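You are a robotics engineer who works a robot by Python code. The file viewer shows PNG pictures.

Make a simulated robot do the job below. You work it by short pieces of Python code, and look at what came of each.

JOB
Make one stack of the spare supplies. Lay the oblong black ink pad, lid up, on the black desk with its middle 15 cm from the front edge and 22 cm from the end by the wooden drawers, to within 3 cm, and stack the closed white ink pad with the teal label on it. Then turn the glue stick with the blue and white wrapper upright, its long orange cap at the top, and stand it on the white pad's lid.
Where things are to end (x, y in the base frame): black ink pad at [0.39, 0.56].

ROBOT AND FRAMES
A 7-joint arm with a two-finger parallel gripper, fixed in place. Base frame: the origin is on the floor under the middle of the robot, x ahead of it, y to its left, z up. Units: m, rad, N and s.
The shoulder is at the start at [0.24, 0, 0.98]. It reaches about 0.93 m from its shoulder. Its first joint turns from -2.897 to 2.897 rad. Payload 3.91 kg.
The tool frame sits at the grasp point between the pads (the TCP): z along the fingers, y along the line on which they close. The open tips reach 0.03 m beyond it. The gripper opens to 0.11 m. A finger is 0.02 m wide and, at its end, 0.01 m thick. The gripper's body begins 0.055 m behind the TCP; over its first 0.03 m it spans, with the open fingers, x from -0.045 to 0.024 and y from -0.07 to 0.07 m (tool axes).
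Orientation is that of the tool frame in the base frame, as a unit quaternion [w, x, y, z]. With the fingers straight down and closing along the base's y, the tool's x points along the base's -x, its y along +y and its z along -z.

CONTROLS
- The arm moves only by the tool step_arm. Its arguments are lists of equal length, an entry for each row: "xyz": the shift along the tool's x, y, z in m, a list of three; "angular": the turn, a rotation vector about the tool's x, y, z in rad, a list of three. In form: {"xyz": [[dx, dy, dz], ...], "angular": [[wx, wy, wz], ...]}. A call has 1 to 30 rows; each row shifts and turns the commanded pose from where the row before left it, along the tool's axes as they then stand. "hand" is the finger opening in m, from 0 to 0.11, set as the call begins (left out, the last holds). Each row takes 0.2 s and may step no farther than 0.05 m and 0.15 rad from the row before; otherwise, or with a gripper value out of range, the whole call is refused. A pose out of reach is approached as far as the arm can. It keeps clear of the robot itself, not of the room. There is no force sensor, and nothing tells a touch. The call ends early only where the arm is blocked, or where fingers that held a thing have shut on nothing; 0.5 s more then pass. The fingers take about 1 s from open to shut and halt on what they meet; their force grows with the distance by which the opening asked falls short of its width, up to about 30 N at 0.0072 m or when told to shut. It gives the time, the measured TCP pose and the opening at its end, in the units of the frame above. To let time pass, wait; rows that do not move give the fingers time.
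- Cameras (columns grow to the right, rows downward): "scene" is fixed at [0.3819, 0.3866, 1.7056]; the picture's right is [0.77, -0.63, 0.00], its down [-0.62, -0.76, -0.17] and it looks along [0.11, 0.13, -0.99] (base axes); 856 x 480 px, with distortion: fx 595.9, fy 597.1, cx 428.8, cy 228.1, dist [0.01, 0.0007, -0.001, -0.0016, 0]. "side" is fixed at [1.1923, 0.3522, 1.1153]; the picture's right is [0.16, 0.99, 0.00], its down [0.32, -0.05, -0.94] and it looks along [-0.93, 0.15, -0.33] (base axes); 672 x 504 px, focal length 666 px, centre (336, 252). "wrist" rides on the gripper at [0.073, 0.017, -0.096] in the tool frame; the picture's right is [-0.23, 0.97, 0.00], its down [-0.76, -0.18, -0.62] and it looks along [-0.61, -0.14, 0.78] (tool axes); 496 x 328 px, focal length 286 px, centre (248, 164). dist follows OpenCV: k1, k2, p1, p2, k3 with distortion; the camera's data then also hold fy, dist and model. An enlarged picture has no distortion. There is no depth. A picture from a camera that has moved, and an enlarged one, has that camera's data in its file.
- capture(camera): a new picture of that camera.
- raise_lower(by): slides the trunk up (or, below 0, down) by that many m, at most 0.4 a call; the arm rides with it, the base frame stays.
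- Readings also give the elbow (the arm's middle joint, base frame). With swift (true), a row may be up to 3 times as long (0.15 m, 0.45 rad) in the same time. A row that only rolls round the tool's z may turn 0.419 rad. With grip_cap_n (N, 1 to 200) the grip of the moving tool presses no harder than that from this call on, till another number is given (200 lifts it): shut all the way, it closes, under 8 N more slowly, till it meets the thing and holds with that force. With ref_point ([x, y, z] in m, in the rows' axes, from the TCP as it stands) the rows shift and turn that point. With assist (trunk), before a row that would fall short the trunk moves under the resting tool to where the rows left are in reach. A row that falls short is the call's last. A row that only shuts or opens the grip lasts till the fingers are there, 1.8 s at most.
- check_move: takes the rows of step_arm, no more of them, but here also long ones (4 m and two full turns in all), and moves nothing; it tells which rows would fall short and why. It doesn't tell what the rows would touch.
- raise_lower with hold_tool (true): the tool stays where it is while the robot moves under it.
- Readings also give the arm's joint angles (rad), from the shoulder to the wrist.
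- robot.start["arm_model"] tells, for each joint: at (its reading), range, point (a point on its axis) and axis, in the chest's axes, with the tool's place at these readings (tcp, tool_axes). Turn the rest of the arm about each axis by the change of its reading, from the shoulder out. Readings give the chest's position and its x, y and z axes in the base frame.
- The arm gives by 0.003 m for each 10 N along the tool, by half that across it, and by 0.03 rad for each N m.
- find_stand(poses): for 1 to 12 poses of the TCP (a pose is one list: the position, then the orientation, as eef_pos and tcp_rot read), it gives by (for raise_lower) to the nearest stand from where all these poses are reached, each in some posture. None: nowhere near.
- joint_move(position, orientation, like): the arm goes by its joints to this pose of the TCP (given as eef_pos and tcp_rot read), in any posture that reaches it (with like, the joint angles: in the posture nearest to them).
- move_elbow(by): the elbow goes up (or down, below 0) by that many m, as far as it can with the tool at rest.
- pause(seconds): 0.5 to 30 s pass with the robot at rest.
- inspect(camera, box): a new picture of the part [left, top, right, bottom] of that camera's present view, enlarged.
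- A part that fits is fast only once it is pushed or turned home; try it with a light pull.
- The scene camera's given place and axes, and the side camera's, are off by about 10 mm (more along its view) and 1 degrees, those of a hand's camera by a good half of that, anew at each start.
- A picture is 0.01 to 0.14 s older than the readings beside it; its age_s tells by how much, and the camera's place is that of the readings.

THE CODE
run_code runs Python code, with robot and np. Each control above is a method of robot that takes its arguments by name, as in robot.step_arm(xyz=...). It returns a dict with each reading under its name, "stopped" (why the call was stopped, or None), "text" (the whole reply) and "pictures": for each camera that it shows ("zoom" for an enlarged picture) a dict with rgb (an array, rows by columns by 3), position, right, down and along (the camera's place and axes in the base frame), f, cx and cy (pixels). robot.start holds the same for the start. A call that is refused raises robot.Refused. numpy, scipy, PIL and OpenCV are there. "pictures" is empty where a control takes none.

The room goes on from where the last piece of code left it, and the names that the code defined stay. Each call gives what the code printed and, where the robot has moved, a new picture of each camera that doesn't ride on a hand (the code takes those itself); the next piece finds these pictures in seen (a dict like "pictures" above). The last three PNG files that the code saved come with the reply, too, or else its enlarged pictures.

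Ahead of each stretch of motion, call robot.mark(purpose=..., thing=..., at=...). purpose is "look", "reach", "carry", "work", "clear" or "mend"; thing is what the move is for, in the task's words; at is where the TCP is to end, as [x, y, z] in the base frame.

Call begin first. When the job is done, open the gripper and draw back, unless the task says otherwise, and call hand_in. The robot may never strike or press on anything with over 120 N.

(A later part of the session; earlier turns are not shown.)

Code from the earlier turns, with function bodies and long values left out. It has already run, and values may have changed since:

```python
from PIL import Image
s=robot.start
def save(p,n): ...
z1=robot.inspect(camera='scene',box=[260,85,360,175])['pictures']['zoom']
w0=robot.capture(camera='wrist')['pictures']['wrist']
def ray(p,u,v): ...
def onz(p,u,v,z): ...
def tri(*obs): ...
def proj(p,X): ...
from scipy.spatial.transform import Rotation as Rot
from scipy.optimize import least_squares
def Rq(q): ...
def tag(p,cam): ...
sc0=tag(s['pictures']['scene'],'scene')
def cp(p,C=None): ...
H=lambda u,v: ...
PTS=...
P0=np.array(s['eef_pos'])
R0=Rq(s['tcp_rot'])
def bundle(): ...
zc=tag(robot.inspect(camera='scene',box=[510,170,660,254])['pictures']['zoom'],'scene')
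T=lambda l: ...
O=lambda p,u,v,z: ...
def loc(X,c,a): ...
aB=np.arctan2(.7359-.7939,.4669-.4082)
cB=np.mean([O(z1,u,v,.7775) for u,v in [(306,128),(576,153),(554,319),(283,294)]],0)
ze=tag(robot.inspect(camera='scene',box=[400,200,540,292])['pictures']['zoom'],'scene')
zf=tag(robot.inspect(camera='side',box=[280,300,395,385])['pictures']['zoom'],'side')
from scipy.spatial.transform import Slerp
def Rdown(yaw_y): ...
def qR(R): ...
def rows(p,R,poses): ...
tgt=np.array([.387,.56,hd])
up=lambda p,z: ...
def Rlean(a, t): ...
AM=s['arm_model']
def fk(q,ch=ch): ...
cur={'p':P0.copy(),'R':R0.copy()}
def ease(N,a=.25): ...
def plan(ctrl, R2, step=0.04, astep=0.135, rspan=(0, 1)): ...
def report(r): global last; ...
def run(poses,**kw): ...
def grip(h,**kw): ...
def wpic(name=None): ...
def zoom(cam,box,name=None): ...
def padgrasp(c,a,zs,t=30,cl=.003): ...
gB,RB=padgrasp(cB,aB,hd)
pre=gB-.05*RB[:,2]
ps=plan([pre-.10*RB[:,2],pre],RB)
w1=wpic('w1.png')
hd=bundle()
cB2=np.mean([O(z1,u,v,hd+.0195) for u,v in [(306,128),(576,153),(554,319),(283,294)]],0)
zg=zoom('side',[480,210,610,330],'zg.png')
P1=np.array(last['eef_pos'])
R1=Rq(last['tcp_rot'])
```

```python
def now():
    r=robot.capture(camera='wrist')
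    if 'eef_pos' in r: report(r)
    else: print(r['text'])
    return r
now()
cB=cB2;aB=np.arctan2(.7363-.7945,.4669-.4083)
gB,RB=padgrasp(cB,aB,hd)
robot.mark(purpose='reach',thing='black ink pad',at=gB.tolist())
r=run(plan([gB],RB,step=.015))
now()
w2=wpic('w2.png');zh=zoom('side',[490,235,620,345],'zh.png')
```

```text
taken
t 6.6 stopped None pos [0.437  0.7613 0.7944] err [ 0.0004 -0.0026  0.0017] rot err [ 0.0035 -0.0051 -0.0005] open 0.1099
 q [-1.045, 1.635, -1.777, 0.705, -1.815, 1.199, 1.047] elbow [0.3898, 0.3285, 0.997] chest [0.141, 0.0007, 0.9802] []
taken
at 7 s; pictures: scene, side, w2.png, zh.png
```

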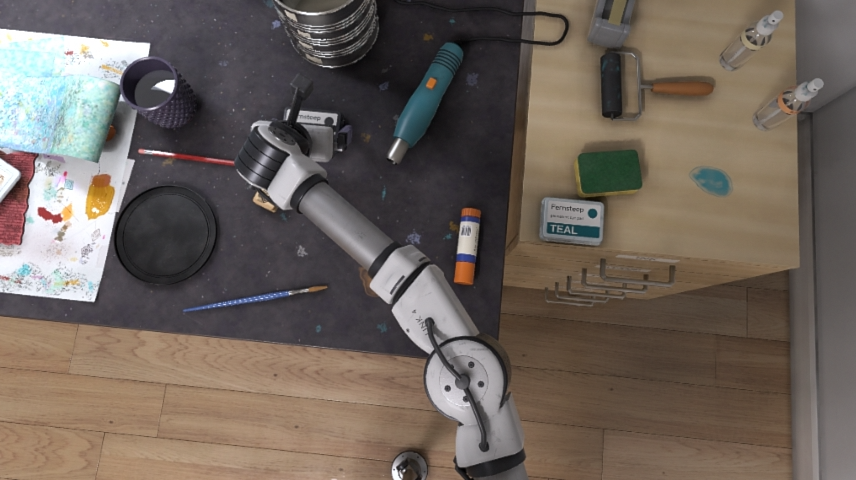

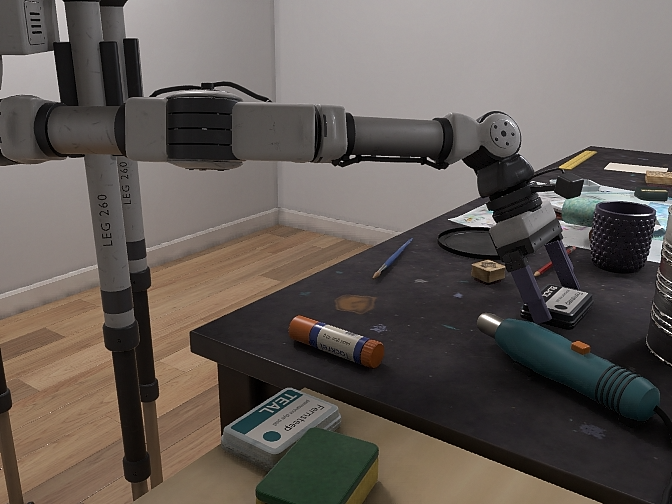

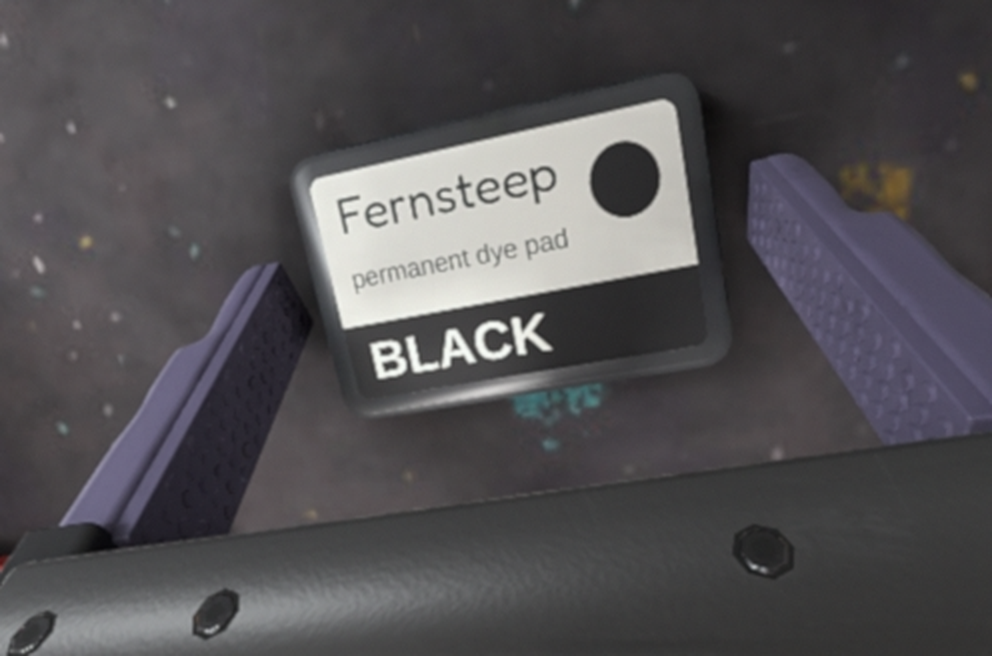

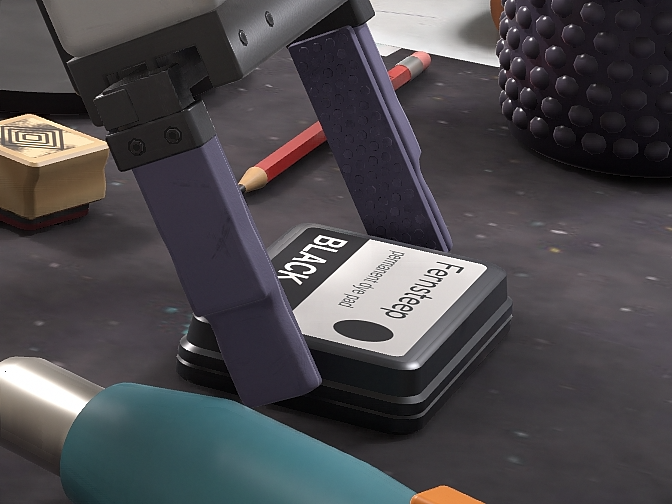

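```python
CAMT=R0.T@(w0['position']-P0);CAMR=R0.T@np.array([w0['right'],w0['down'],w0['along']]).T
def tcp_of(w):
    M=np.array([w['right'],w['down'],w['along']]).T@np.linalg.inv(CAMR);U,_,Vt=np.linalg.svd(M);M=U@Vt
    return w['position']-M@CAMT,M
print(tcp_of(w2)[0]-cur['p'])
r=grip(0.0,grip_cap_n=18)
w3=wpic('w3.png')
```

```text
[-0.0004 -0.0031  0.0004]
t 7.8 stopped None pos [0.4371 0.7613 0.7944] err [ 0.0005 -0.0026  0.0017] rot err [ 0.0035 -0.0051 -0.0005] open 0.0977
 q [-1.045, 1.635, -1.777, 0.705, -1.817, 1.199, 1.049] elbow [0.3898, 0.3285, 0.997] chest [0.141, 0.0007, 0.9802] []
at 8 s; pictures: scene, side, w3.png
```

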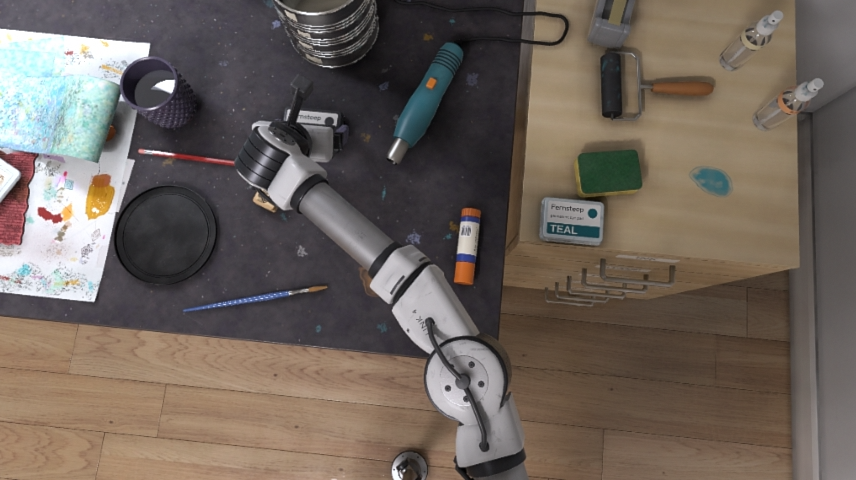

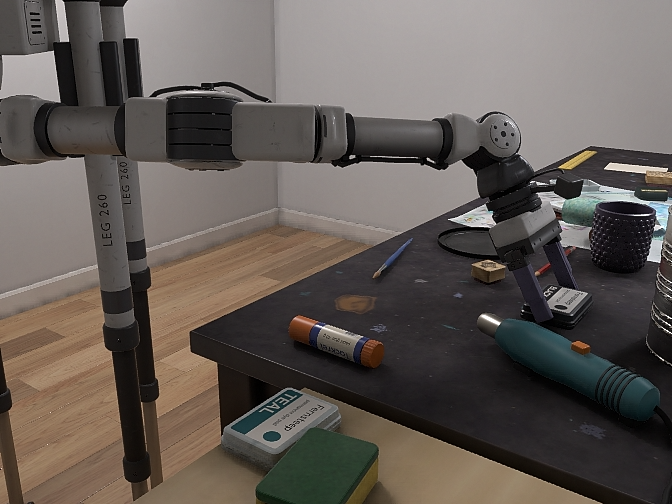

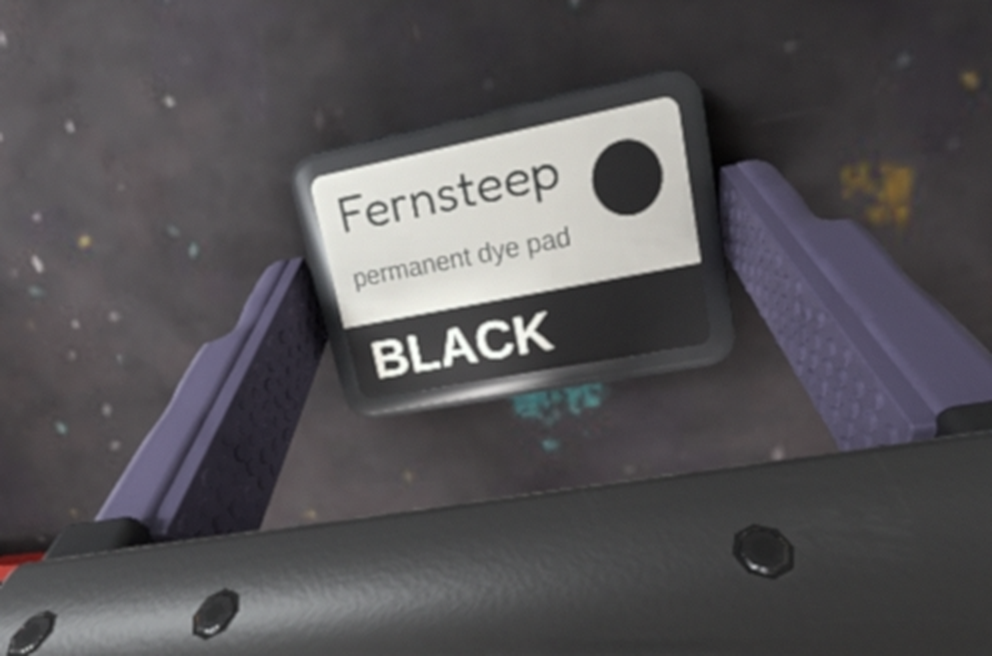

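```python
tgt=np.array([.387,.56,hd])
pB=gB+up(tgt-cB,0)
robot.mark(purpose='carry',thing='black ink pad',at=pB.tolist())
Z=np.array([0,0,1.])
r=run(plan([gB+[-.004,-.01,.08],pB+.08*Z,pB+.012*Z],RB,step=.03))
w4=wpic('w4.png');zi=zoom('side',[320,215,460,335],'zi.png')
```

```text
t 10.6 stopped None pos [0.38   0.5512 0.8073] err [ 0.0003 -0.0015  0.0026] rot err [ 0.0035 -0.0051 -0.0005] open 0.0976
 q [-0.513, 1.827, -1.752, 1.871, -1.906, 1.346, 1.674] elbow [0.5304, 0.2017, 1.0655] chest [0.141, 0.0008, 0.9802] []
at 11 s; pictures: scene, side, w4.png, zi.png
```

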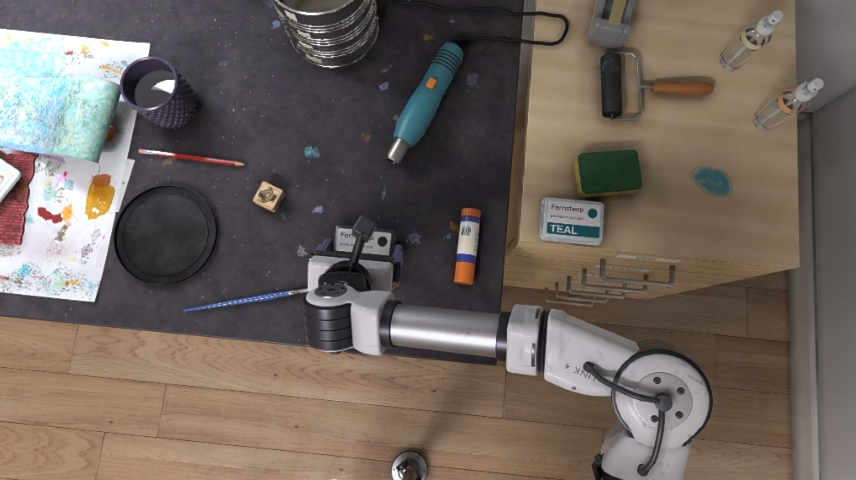

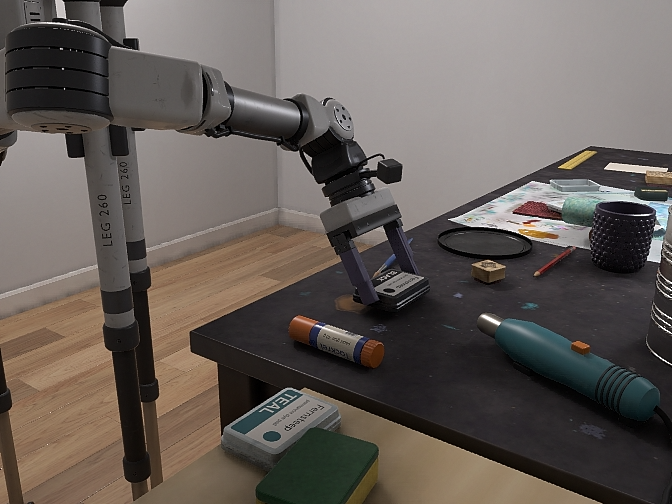

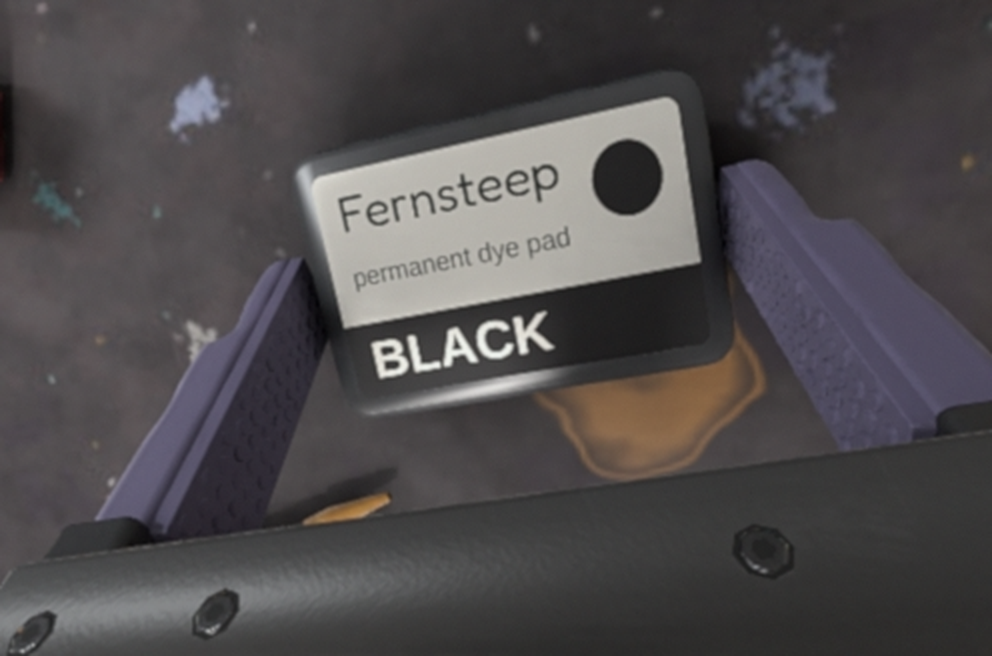

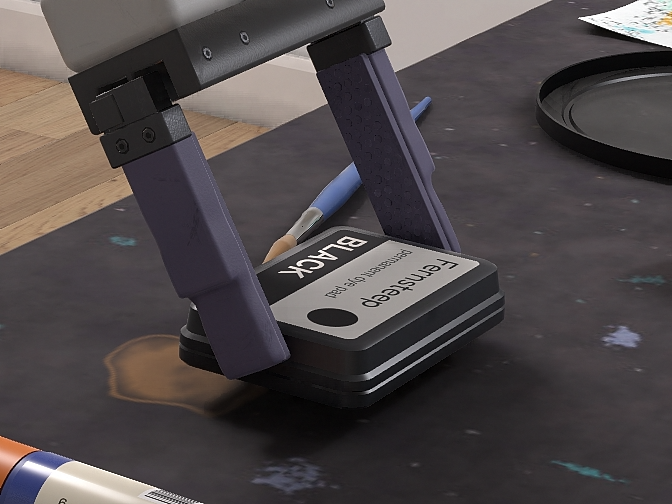

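```python
r=run(plan([pB-.0012*Z],RB,step=.007))
robot.mark(purpose='clear',thing='black ink pad',at=(pB+.04*Z).tolist())
r=grip(.11)
w5=wpic('w5.png')
cor=np.array([.4344,.2978,hd]);aD=np.radians(-44.7)
print('wall',loc(O(sc0,795,330,0),cor,aD),loc(O(sc0,795,460,0),cor,aD),'cab right',loc(O(sc0,799,267,hd),cor,aD))
cT=np.mean([O(zc,u,v,.7793) for u,v in [(220,173),(519,199),(509,389),(208,361)]],0);aT=np.arctan2(.3561-.4134,.6946-.6364)
for t in (0,15,30):
    g,R=padgrasp(cT,aT,hd,t);w=g-.205*R[:,2];S=np.array([.241,0,.98]);d=w-S;L=np.linalg.norm(d)
    side=np.cross(d/L,Z);el=S+d/2+side/np.linalg.norm(side)*np.sqrt(.362**2-L**2/4)
    print(t,g,el,loc(el,cor,aD))
```

```text
t 11.6 stopped None pos [0.3787 0.5517 0.7944] err [-0.001  -0.001   0.0029] rot err [ 0.0045 -0.0026 -0.0002] open 0.0976
 q [-0.522, 1.81, -1.772, 1.873, -1.932, 1.337, 1.689] elbow [0.5268, 0.203, 1.0563] chest [0.1409, 0.0006, 0.9803] []
t 12.4 stopped None pos [0.3782 0.5524 0.7918] err [-0.0015 -0.0003  0.0003] rot err [ 0.0045 -0.0026 -0.0002] open 0.1101
 q [-0.522, 1.808, -1.775, 1.873, -1.936, 1.335, 1.691] elbow [0.5274, 0.2073, 1.0552] chest [0.1409, 0.0007, 0.9802] []
wall [0.9029 0.1523 0.    ] [ 0.8977 -0.1919  0.    ] cab right [0.4617 0.1948 0.7587]
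0 [0.6756 0.395  0.7917] [0.6006 0.041  0.9884] [ 0.2988 -0.0657  0.9884]
15 [0.6699 0.3892 0.7933] [ 0.6028 -0.0093  0.9857] [ 0.3357 -0.0998  0.9857]
30 [0.6642 0.3834 0.7927] [ 0.5993 -0.0516  0.9751] [ 0.3629 -0.1324  0.9751]
at 12 s; pictures: scene, side, w5.png
```

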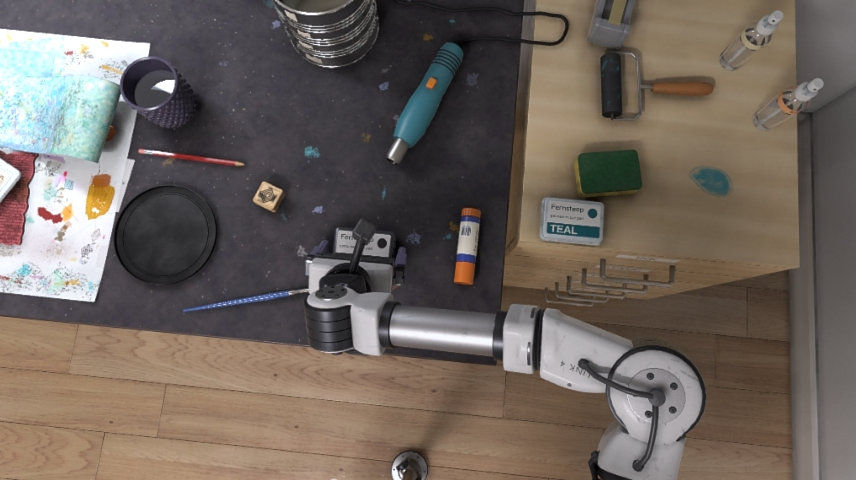

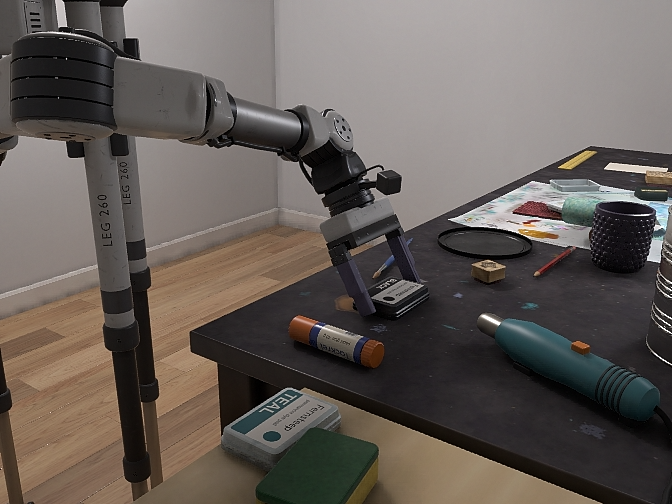

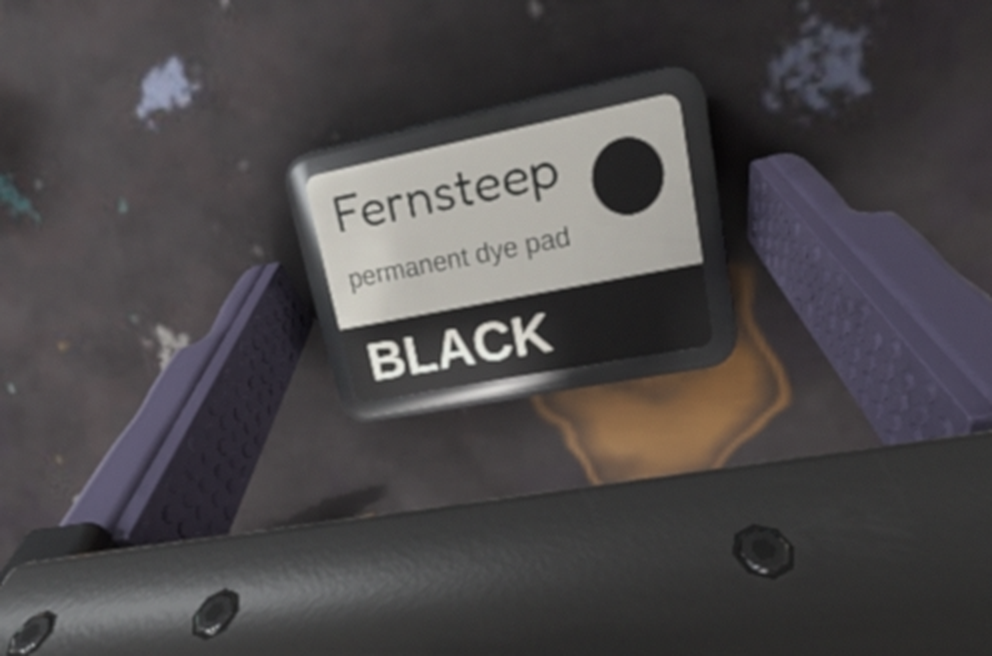

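```python
from math import comb
def plan2(segs,R2,step=.04,astep=.135,rspan=(0,1),slow=(0,0)):
    # chain of Bezier segments; slower over the first/last metres given in slow
    p=cur['p'];Bs=[p[None]]
    u=np.linspace(0,1,401)[1:]
    for sg in segs:
        P=np.array([p]+[np.array(c,float) for c in sg]);m=len(P)-1
        Bs.append(sum(comb(m,i)*((1-u)**(m-i)*u**i)[:,None]*P[i] for i in range(m+1)));p=P[-1]
    B=np.vstack(Bs);L=np.r_[0,np.cumsum(np.linalg.norm(np.diff(B,axis=0),axis=1))]
    rv=Rot.from_matrix(cur['R'].T@R2).as_rotvec();th=np.linalg.norm(rv)
    w=np.clip((L/L[-1]-rspan[0])/(rspan[1]-rspan[0]),0,1)
    w=np.interp(w,np.linspace(0,1,201),np.r_[0,ease(200,.15)])
    st=np.full(len(L),step)
    if slow[0]: st=np.minimum(st,np.interp(L,[slow[0],slow[0]+.04],[.016,step]))
    if slow[1]: st=np.minimum(st,np.interp(L[-1]-L,[slow[1],slow[1]+.04],[.016,step]))
    C=np.r_[0,np.cumsum(np.maximum(np.diff(L)/st[1:],np.diff(w)*th/astep))]
    N=max(2,int(np.ceil(C[-1]*1.15)))
    return [(np.array([np.interp(f*C[-1],C,B[:,k]) for k in range(3)]),cur['R']@Rot.from_rotvec(rv*np.interp(f*C[-1],C,w)).as_matrix()) for f in ease(N,.13)]
gT,RT=padgrasp(cT,aT,hd)
preT=gT-.05*RT[:,2];p=cur['p'];zt=RT[:,2]
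ps=plan2([[p-.035*zt],[p-.10*zt,preT-.06*zt,preT]],RT,slow=(.02,0))
print(len(ps));print(np.array([loc(a,p,aT) for a,_ in ps]))
robot.mark(purpose='reach',thing='white ink pad with the teal label',at=gT.tolist())
r=run(ps)
w6=wpic('w6.png');zj=zoom('scene',[310,210,420,300],'zj.png')
```

```text
13
[[-0.     -0.0027  0.7962]
 [-0.     -0.0095  0.808 ]
 [ 0.0006 -0.0197  0.8259]
 [ 0.0264 -0.0256  0.8472]
 [ 0.0637 -0.0228  0.8583]
 [ 0.1018 -0.0171  0.8648]
 [ 0.14   -0.0098  0.8684]
 [ 0.1781 -0.0012  0.8699]
 [ 0.2159  0.0085  0.8694]
 [ 0.2533  0.0195  0.8664]
 [ 0.2895  0.0324  0.8595]
 [ 0.3168  0.0469  0.8462]
 [ 0.3215  0.0539  0.836 ]]
t 15.5 stopped None pos [0.6484 0.3639 0.8394] err [ 0.0018 -0.0016  0.0034] rot err [ 0.0024 -0.0026  0.0036] open 0.1101
 q [0.293, 1.803, -1.621, 2.005, -1.824, 1.126, 1.033] elbow [0.5858, -0.0696, 1.0601] chest [0.141, 0.0006, 0.9802] []
at 16 s; pictures: scene, side, w6.png, zj.png
```

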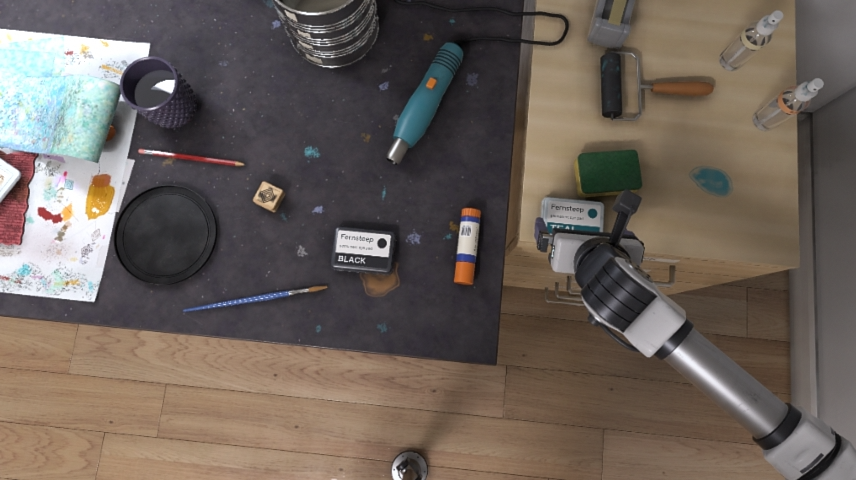

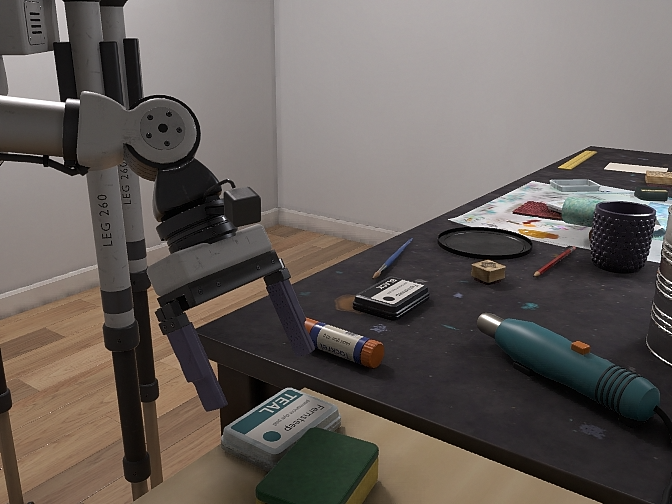

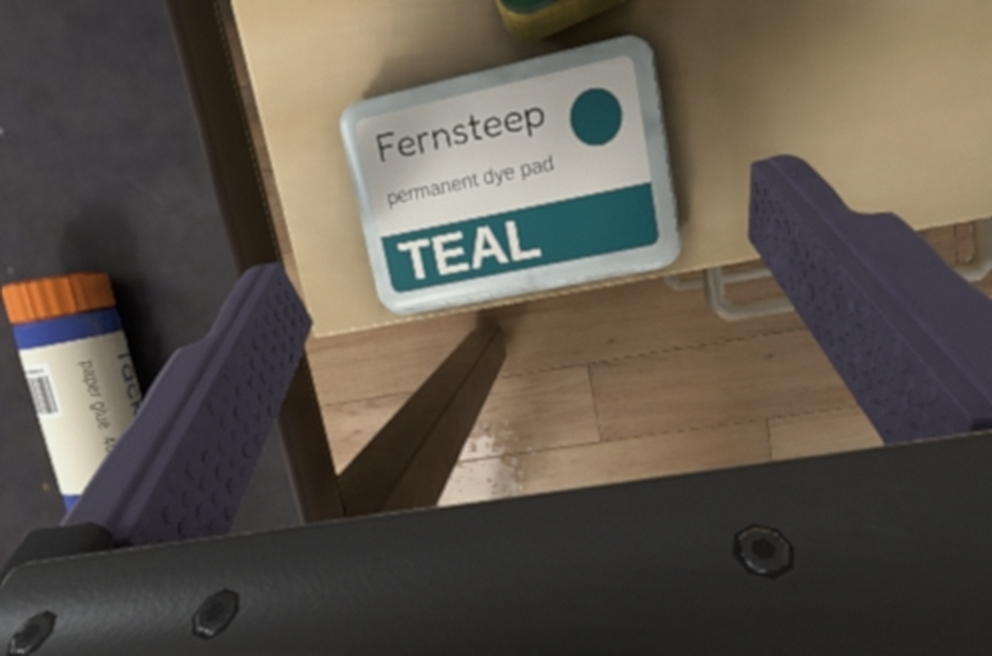

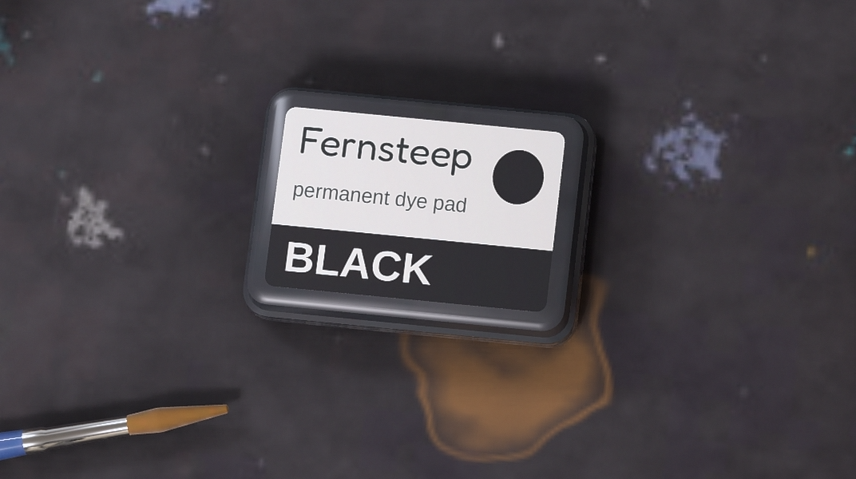

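```python
print(tcp_of(w6)[0]-cur['p'])
for nme,uv in (('tdot',(596,116)),('tL',(380,237)),('tR',(651,183)),('cab',(311,335))):
    X=tri(*[(cp(p),u,v) for p,u,v in PTS[nme][1]])[0];print(nme,proj(cp(w6),X)*2+.5,uv)
    PTS[nme][1].append((w6,*H(*uv)))
hd=bundle()
cT2=np.mean([O(zc,u,v,.7795) for u,v in [(220,173),(519,199),(509,389),(208,361)]],0);print(cT,cT2)
cS=np.mean([O(zj,u,v,hd+.0197) for u,v in [(286,106),(566,132),(547,312),(264,286)]],0);d=O(zj,553,250,.7785)-O(zj,272,224,.7785);aS=np.arctan2(d[1],d[0])
print('black',cS,np.degrees(aS),loc(cS,cor,aD))
zk=zoom('side',[160,290,370,480],'zk.png')
for l in ([-.01,-.056,.03],[.01,-.056,.03],[-.01,.056,.03],[.01,.056,.03]): print(l,proj(cp(zk),cur['p']+cur['R']@np.array(l)))
```

```text
[ 0.0012 -0.0016  0.0013]
tdot [591.2488 113.7667] (596, 116)
tL [377.2383 233.6169] (380, 237)
tR [646.1293 176.7635] (651, 183)
cab [313.5322 340.7935] (311, 335)
cost 26.48985276700788 80 h 0.7585885993066204 0.0009999115108134612
{'scene': array([ 0.0023,  0.0016,  0.013 ,  0.0133, -0.0074, -0.0023]), 'side': array([-0.0007,  0.0008, -0.0002,  0.0045,  0.007 , -0.0065]), 'wrist': array([-0.0026, -0.0017,  0.006 , -0.011 , -0.0047, -0.0039])}
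A [0.2583 0.5109 0.7586] [0.0006 0.0006 0.001 ]
B [0.3357 0.45   0.7586] [0.0007 0.0006 0.001 ]
lav [0.4605 0.528  0.7587] [0.0007 0.0006 0.001 ]
streak [0.4696 0.6154 0.7586] [0.0007 0.0006 0.001 ]
stain [0.3643 0.5456 0.7586] [0.0006 0.0006 0.001 ]
white [0.3103 0.6239 0.7586] [0.0008 0.0007 0.001 ]
lav2 [0.3708 0.6612 0.7585] [0.0008 0.0007 0.001 ]
teal3 [0.3212 0.6863 0.7585] [0.0006 0.0006 0.001 ]
corner [0.4347 0.2975 0.7585] [0.0012 0.0007 0.001 ]
btip [0.3083 0.5521 0.7654] [0.0006 0.0006 0.0012]
bend [0.1121 0.6654 0.7596] [0.0011 0.0009 0.0016]
tdot [0.7004 0.3783 0.7794] [0.0006 0.0006 0.0016]
bdot [0.4726 0.76   0.7785] [0.0006 0.0006 0.0014]
ptip [0.3251 0.7934 0.7617] [0.0008 0.0008 0.0014]
stamp [0.3237 0.7221 0.7837] [0.0008 0.0007 0.0014]
tL [0.6362 0.4128 0.779 ] [0.0007 0.0006 0.0015]
tR [0.6944 0.355  0.7796] [0.0006 0.0006 0.0016]
cab [0.5866 0.4193 0.7576] [0.0007 0.0006 0.0014]
bL [0.4083 0.7947 0.778 ] [0.0007 0.0007 0.0014]
bR [0.467  0.7364 0.7786] [0.0006 0.0006 0.0013]
s1 [0.4075 0.7343 0.7586] [0.0006 0.0006 0.001 ]
s2 [0.5342 0.7085 0.7586] [0.0006 0.0006 0.001 ]
s3 [0.3785 0.874  0.7586] [0.0007 0.0008 0.001 ]
s4 [0.4257 0.8698 0.7586] [0.0007 0.0008 0.001 ]
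s5 [0.4402 0.6855 0.7586] [0.0006 0.0006 0.001 ]
s6 [0.3547 0.7582 0.7586] [0.0006 0.0006 0.001 ]
[0.6714 0.3907 0.7793] [0.6715 0.3902 0.7795]
black [0.3869 0.5615 0.7783] -44.49942069852454 [-0.2192  0.154   0.7783]
[-0.01, -0.056, 0.03] [419.2898 181.8075]
[0.01, -0.056, 0.03] [456.5069 170.5041]
[-0.01, 0.056, 0.03] [200.7357 315.8101]
[0.01, 0.056, 0.03] [238.7782 305.8066]
at 16 s; pictures: zk.png
```

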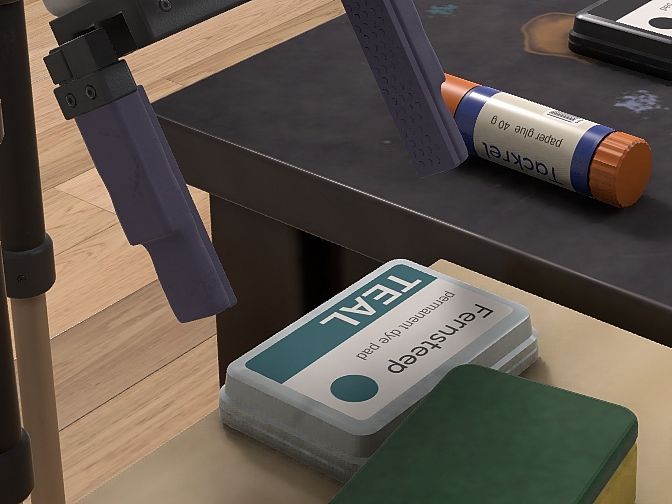

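```python
cT=cT2;aT=np.arctan2(.355-.4128,.6944-.6362)
gT,RT=padgrasp(cT,aT,.7588)
robot.mark(purpose='reach',thing='white ink pad with the teal label',at=gT.tolist())
r=run(plan([gT],RT,step=.015))
w7=wpic('w7.png');zl=zoom('side',[170,310,380,490],'zl.png')
```

```text
t 16.9 stopped None pos [0.6662 0.3817 0.7943] err [ 0.002  -0.0012  0.0015] rot err [ 0.0045 -0.0026 -0.0002] open 0.1101
 q [0.232, 1.733, -1.707, 1.923, -1.909, 1.08, 1.031] elbow [0.5939, -0.0492, 1.0323] chest [0.141, 0.0008, 0.9802] []
at 17 s; pictures: scene, side, w7.png, zl.png
```

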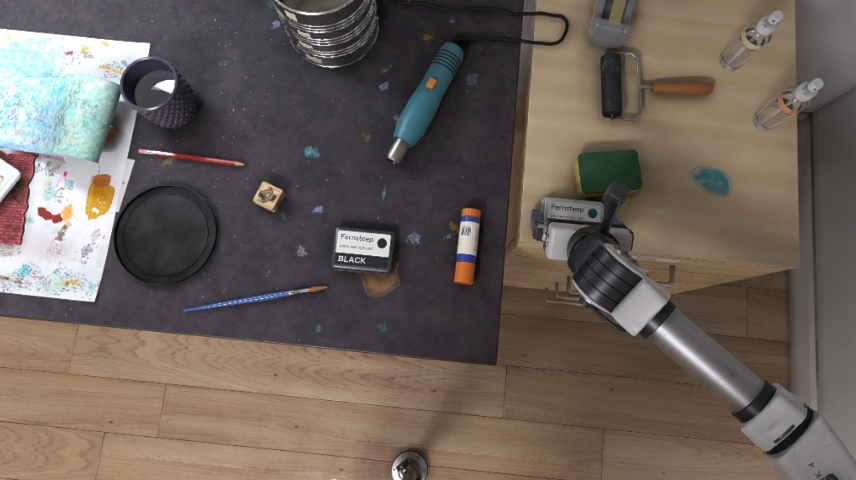

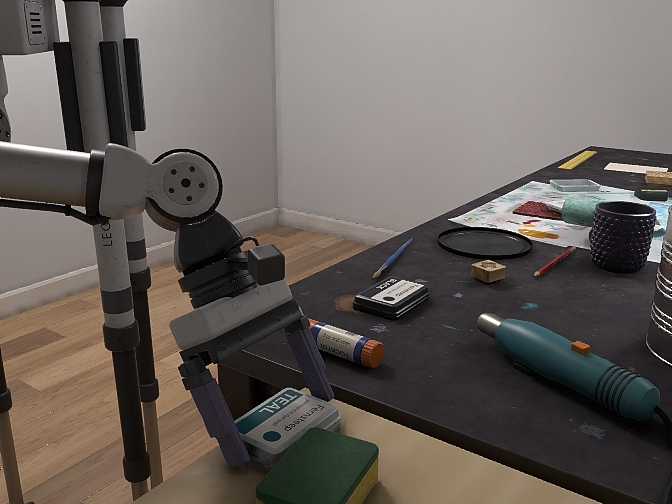

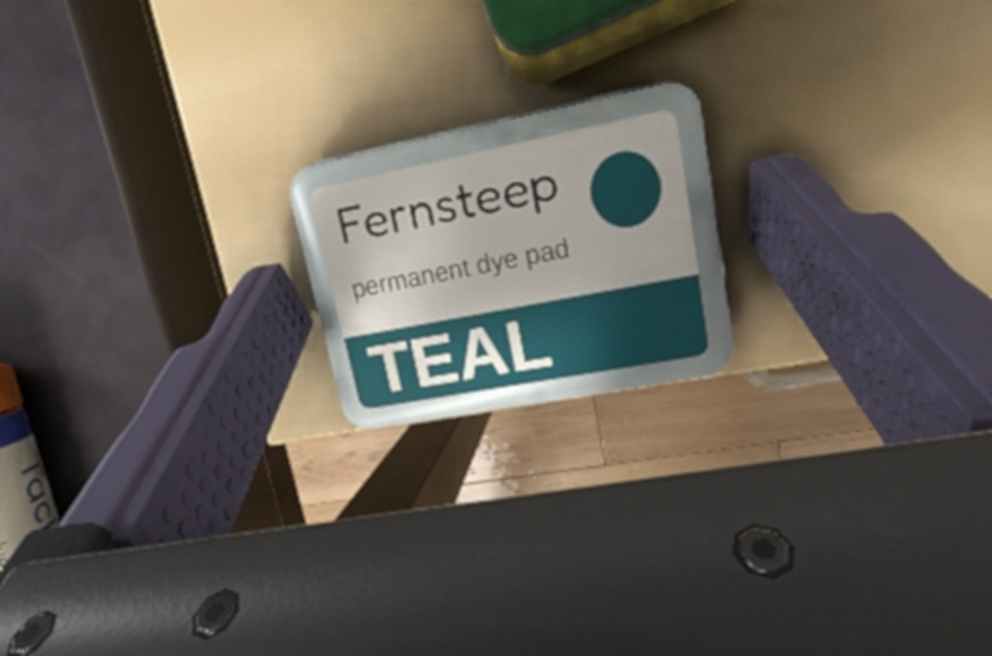

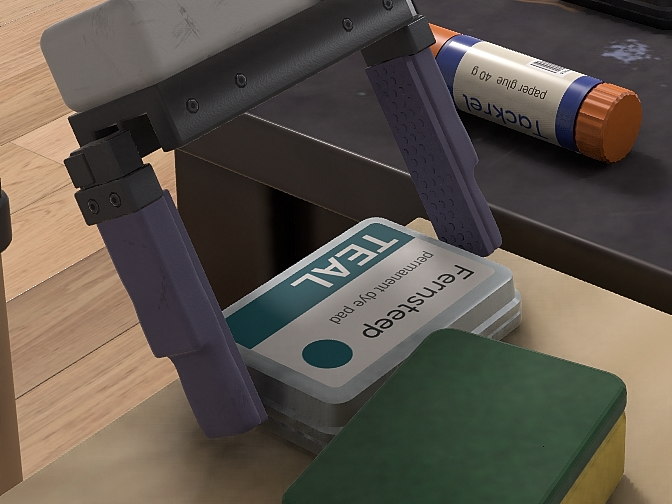

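```python
r=grip(0.0,grip_cap_n=18)
w8=wpic()
if .093<r['opening']<.102:
    pT,RS=padgrasp(cS,aS,hd+.0197)
    robot.mark(purpose='carry',thing='white ink pad with the teal label',at=pT.tolist())
    p=cur['p'];nn=np.array([-np.sin(aT),np.cos(aT),0])
    ps=plan2([[p+.025*Z-.004*nn],[p+.10*Z-.016*nn,pT+.08*Z,pT+.012*Z]],RS,step=.035,slow=(.015,.01))
    print(len(ps))
    r=run(ps)
    w9=wpic('w9.png');zm=zoom('side',[325,225,455,330],'zm.png')
```

```text
t 18.1 stopped None pos [0.666  0.3817 0.7944] err [ 0.0018 -0.0012  0.0016] rot err [ 0.0045 -0.0026 -0.0002] open 0.0976
 q [0.232, 1.733, -1.707, 1.923, -1.909, 1.08, 1.031] elbow [0.5939, -0.0492, 1.0323] chest [0.141, 0.0007, 0.9802] []
16
t 21.8 stopped None pos [0.3811 0.5537 0.8233] err [ 0.0014 -0.0004 -0.001 ] rot err [ 0.0019 -0.0026  0.0044] open 0.0975
 q [-0.504, 1.826, -1.707, 1.864, -1.894, 1.379, 1.646] elbow [0.5286, 0.1982, 1.0663] chest [0.141, 0.0007, 0.9802] []
at 22 s; pictures: scene, side, w9.png, zm.png
```

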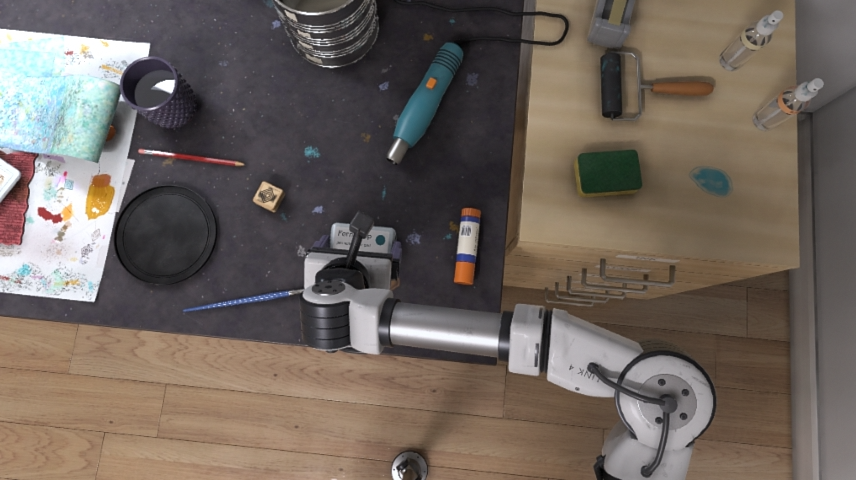

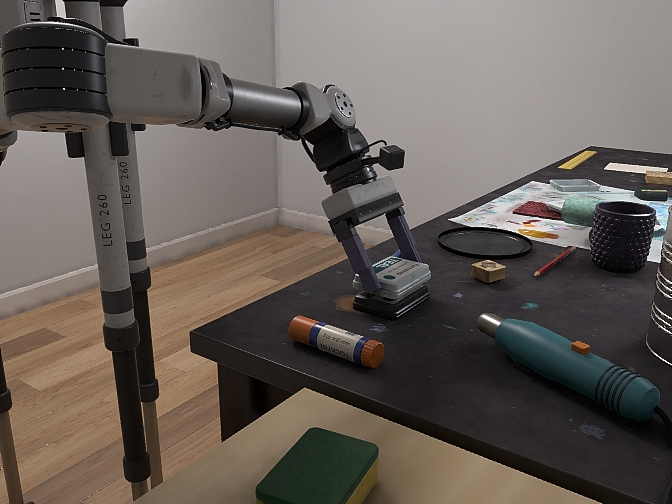

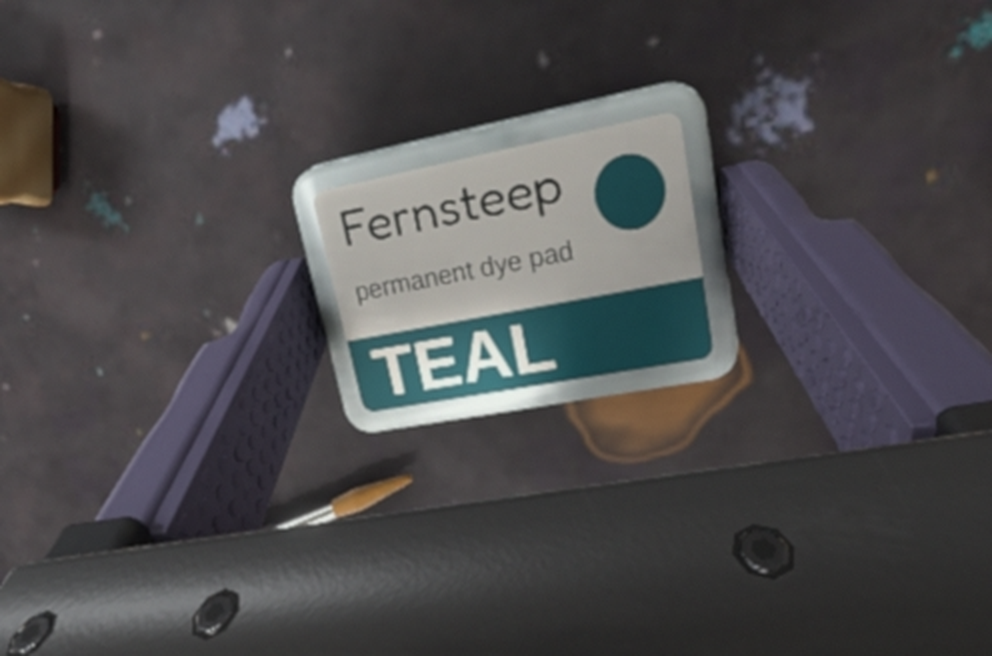

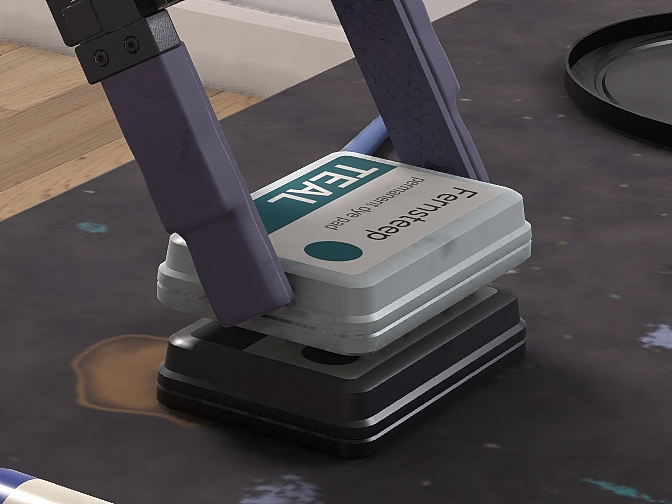

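```python
td,_=tri((cp(zm),334,250),(cp(w9),*H(630,191)));bd=O(zj,518,177,.7785)
print(td,_,bd,td-bd)
d=td-bd;dxy=np.clip(d[:2],-.003,.003)
pT2=cur['p']-np.r_[dxy*.7,np.clip(d[2]-.0198+.0008,.010,.015)]
robot.mark(purpose='carry',thing='white ink pad with the teal label',at=pT2.tolist())
r=run(plan([pT2],RS,step=.007))
zn=zoom('side',[325,225,455,330],'zn.png')
robot.mark(purpose='clear',thing='white ink pad with the teal label',at=(pT2-.035*RS[:,2]).tolist())
r=grip(.11)
w10=wpic('w10.png');zo=zoom('side',[325,225,455,330],'zo.png')
```

```text
[0.416  0.5493 0.8087] [0.0006012850769108368, 0.0006012850769108361] [0.4158 0.5499 0.7785] [ 0.0002 -0.0006  0.0302]
t 22.7 stopped None pos [0.3788 0.5542 0.8122] err [-0.0008 -0.0003 -0.0009] rot err [ 0.0019 -0.0026  0.0044] open 0.0975
 q [-0.517, 1.812, -1.724, 1.861, -1.911, 1.374, 1.656] elbow [0.5295, 0.2017, 1.0593] chest [0.141, 0.0007, 0.9802] []
t 23.5 stopped None pos [0.3787 0.5543 0.8123] err [-0.0009 -0.0002 -0.0008] rot err [ 0.0001 -0.0033  0.0039] open 0.11
 q [-0.518, 1.812, -1.724, 1.859, -1.911, 1.375, 1.655] elbow [0.5285, 0.2042, 1.0619] chest [0.141, 0.0007, 0.9802] []
at 24 s; pictures: scene, side, zn.png, w10.png, zo.png
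```

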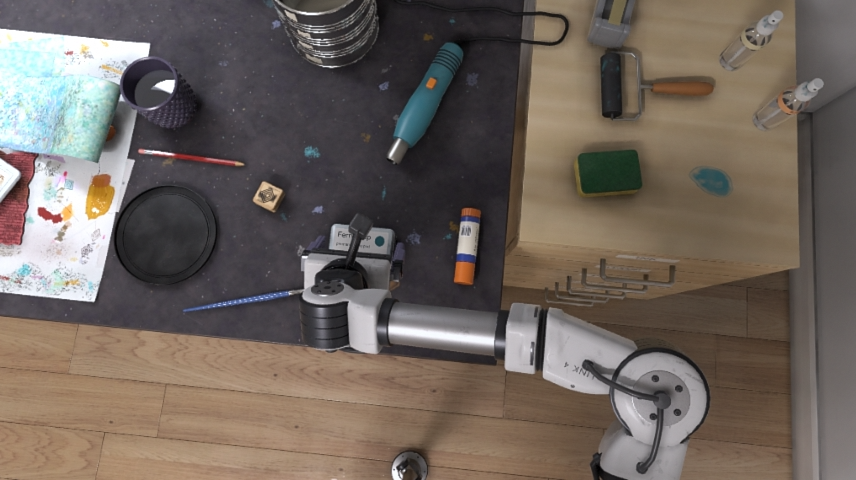

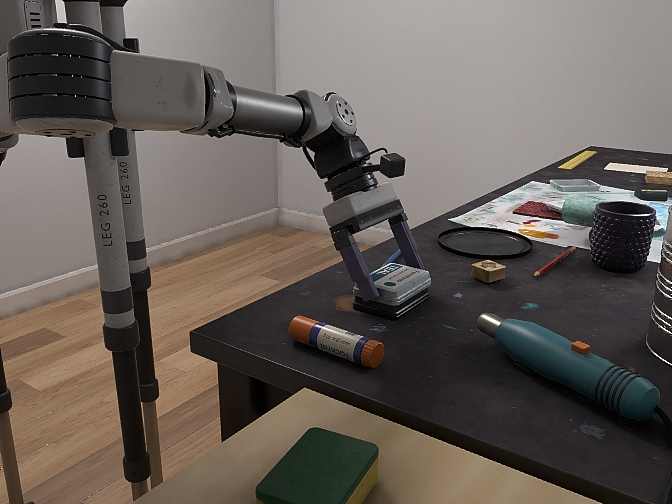

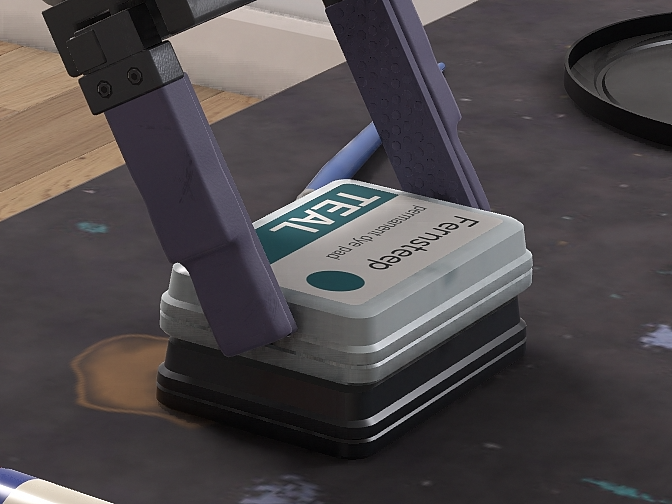

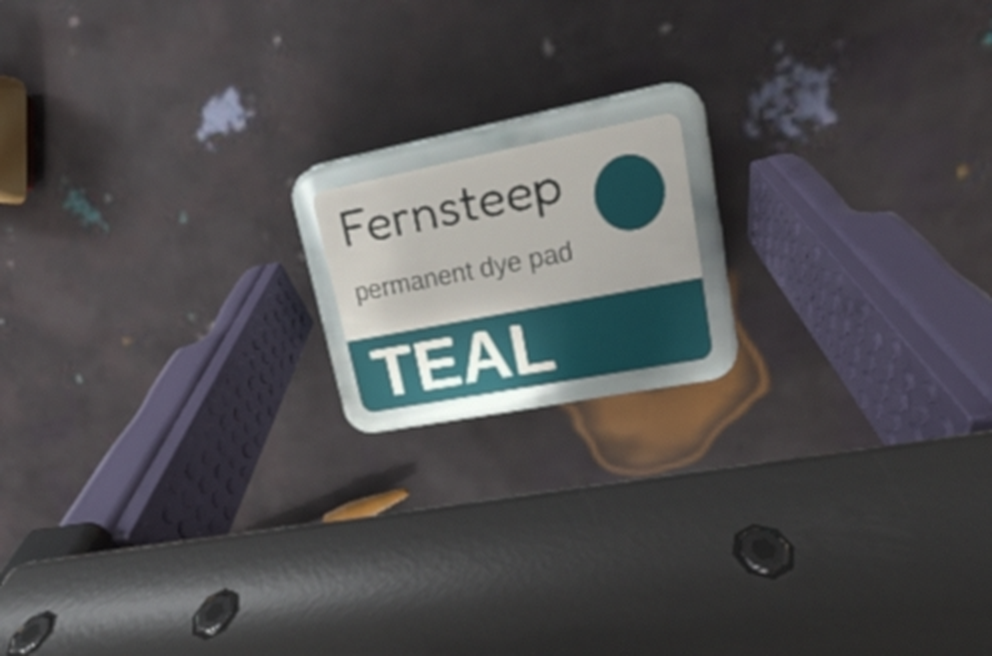

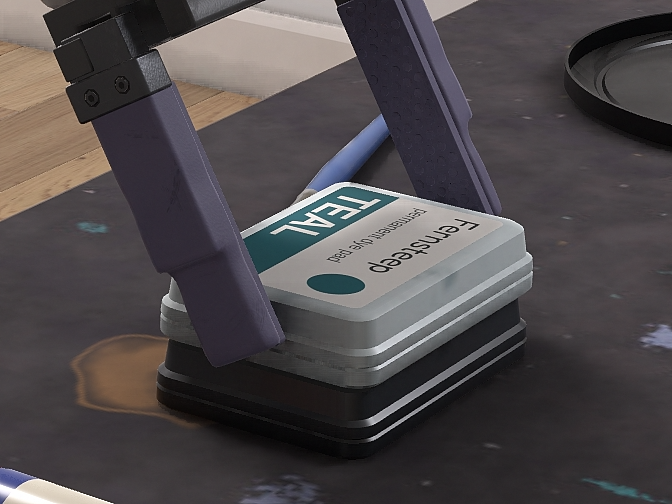

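```python
ze2=zoom('scene',[400,200,540,292],'ze2.png')
gl=[O(ze,u,v,hd+.015) for u,v in [(386,50),(484,60),(345,422),(444,432)]]
gb=(gl[0]+gl[1])/2;gc=(gl[2]+gl[3])/2;gm=(gb+gc)/2;ng=(gb-gc)/np.linalg.norm(gb-gc);aG=np.arctan2(ng[1],ng[0])-np.pi/2
print(gb,gc,np.linalg.norm(gb-gc),np.degrees(aG),tri((cp(ze),435,55),(cp(zf),566,329)))
RG=Rlean(aG,45)
gG=gm-.022*RG[:,2];print('gG',gG,'tip clearance',(gG+RG@np.array([-.01,0,.03]))[2]-hd)
Rup=Rot.from_rotvec(np.cross(-ng,Z)*np.pi/2).as_matrix()
top=tri((cp(zo),335,283),(cp(w10),*H(629,192)))[0];print('teal dot',top)
def ik(p,R,q0,ez=1.06):
    def f(q):
        pp,RR,pts=fk(q);return np.r_[(pp-p)*100,Rot.from_matrix(R.T@RR).as_rotvec()*30,(pts[3,2]-ez)*3]
    o=least_squares(f,q0);return o.x,fk(o.x)[2]
q=np.array(last['joint angles']);qG,pts=ik(gG,RG,q,1.03);print('grasp',qG,pts[3],pts[5])
for psi in (-45,-60,-75,-90,-105,-120):
    RF=Rot.from_euler('z',psi,degrees=True).as_matrix()@Rup@RG
    pF=up(cS,top[2]+.0565)-.022*RF[:,2]
    qq=qG;sl=Slerp([0,1],Rot.from_matrix([RG,RF]));Q=[qG]
    for f in np.linspace(0,1,9)[1:]:
        qq,pts=ik(gG+(pF-gG)*f+Z*.07*np.sin(np.pi*f),sl(f).as_matrix(),qq);Q.append(qq)
    poses=[(cur['p']+.05*Z,cur['R']),(gG+.05*Z,RG),(gG,RG),(gG+.05*Z,RG)]+[(gG+.05*Z+(pF-gG)*f,sl(f).as_matrix()) for f in (.25,.5,.75,1)]+[(pF,RF),(pF-.1*RF[:,2],RF)]
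    print(psi,qq,np.abs(np.diff(Q,axis=0)).sum(),pts[3],robot.check_move(**rows(cur['p'],cur['R'],poses))['text'])
```

```text
[0.5576 0.5025 0.7736] [0.4762 0.4237 0.7736] 0.11331130085267578 -45.941789424298065 (array([0.5577, 0.5026, 0.7733]), [7.06592539150324e-05, 7.065925391500007e-05])
gG [0.5057 0.4523 0.7891] tip clearance 0.0022720779386421475
teal dot [0.4144 0.551  0.7985]
grasp [-0.0721  1.7307 -1.7893  2.2034 -2.3824  1.3237  1.7081] [0.5942 0.0608 1.03  ] [0.4015 0.3515 0.934 ]
-45 [-0.5045  1.8215 -1.8544  1.1795 -0.4314  1.4134  1.5061] 4.814035013386036 [0.5321 0.2002 1.06  ] every row is in reach
-60 [-0.3662  1.8141 -1.7753  1.388  -0.513   1.172   1.763 ] 4.37848798820364 [0.5565 0.1587 1.06  ] every row is in reach
-75 [-0.2552  1.8087 -1.7199  1.5791 -0.6503  0.9404  2.064 ] 4.212229008597729 [0.5719 0.1231 1.06  ] every row is in reach
-90 [-0.1758  1.8047 -1.6782  1.7499 -0.8954  0.7463  2.4681] 4.25584917869331 [0.5806 0.0967 1.06  ] every row is in reach
-105 [-0.1344  1.8016 -1.6462  1.8947 -1.2896  0.6455  3.0234] 4.355471530027498 [0.5842 0.0826 1.06  ] every row is in reach
-120 [-0.1368  1.7993 -1.6228  2.0061 -1.7238  0.6963  3.6274] 4.6507420357624705 [0.584  0.0835 1.06  ] would fall short: row 10 (row 10: joint 6, 7 at its end (1 is at the shoulder); short by 0.039 m and 0.0 rad; another posture of the arm reaches the last pose; with assist the robot looks for a place from which the rows are in reach)
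at 24 s; pictures: scene, side, ze2.png
```

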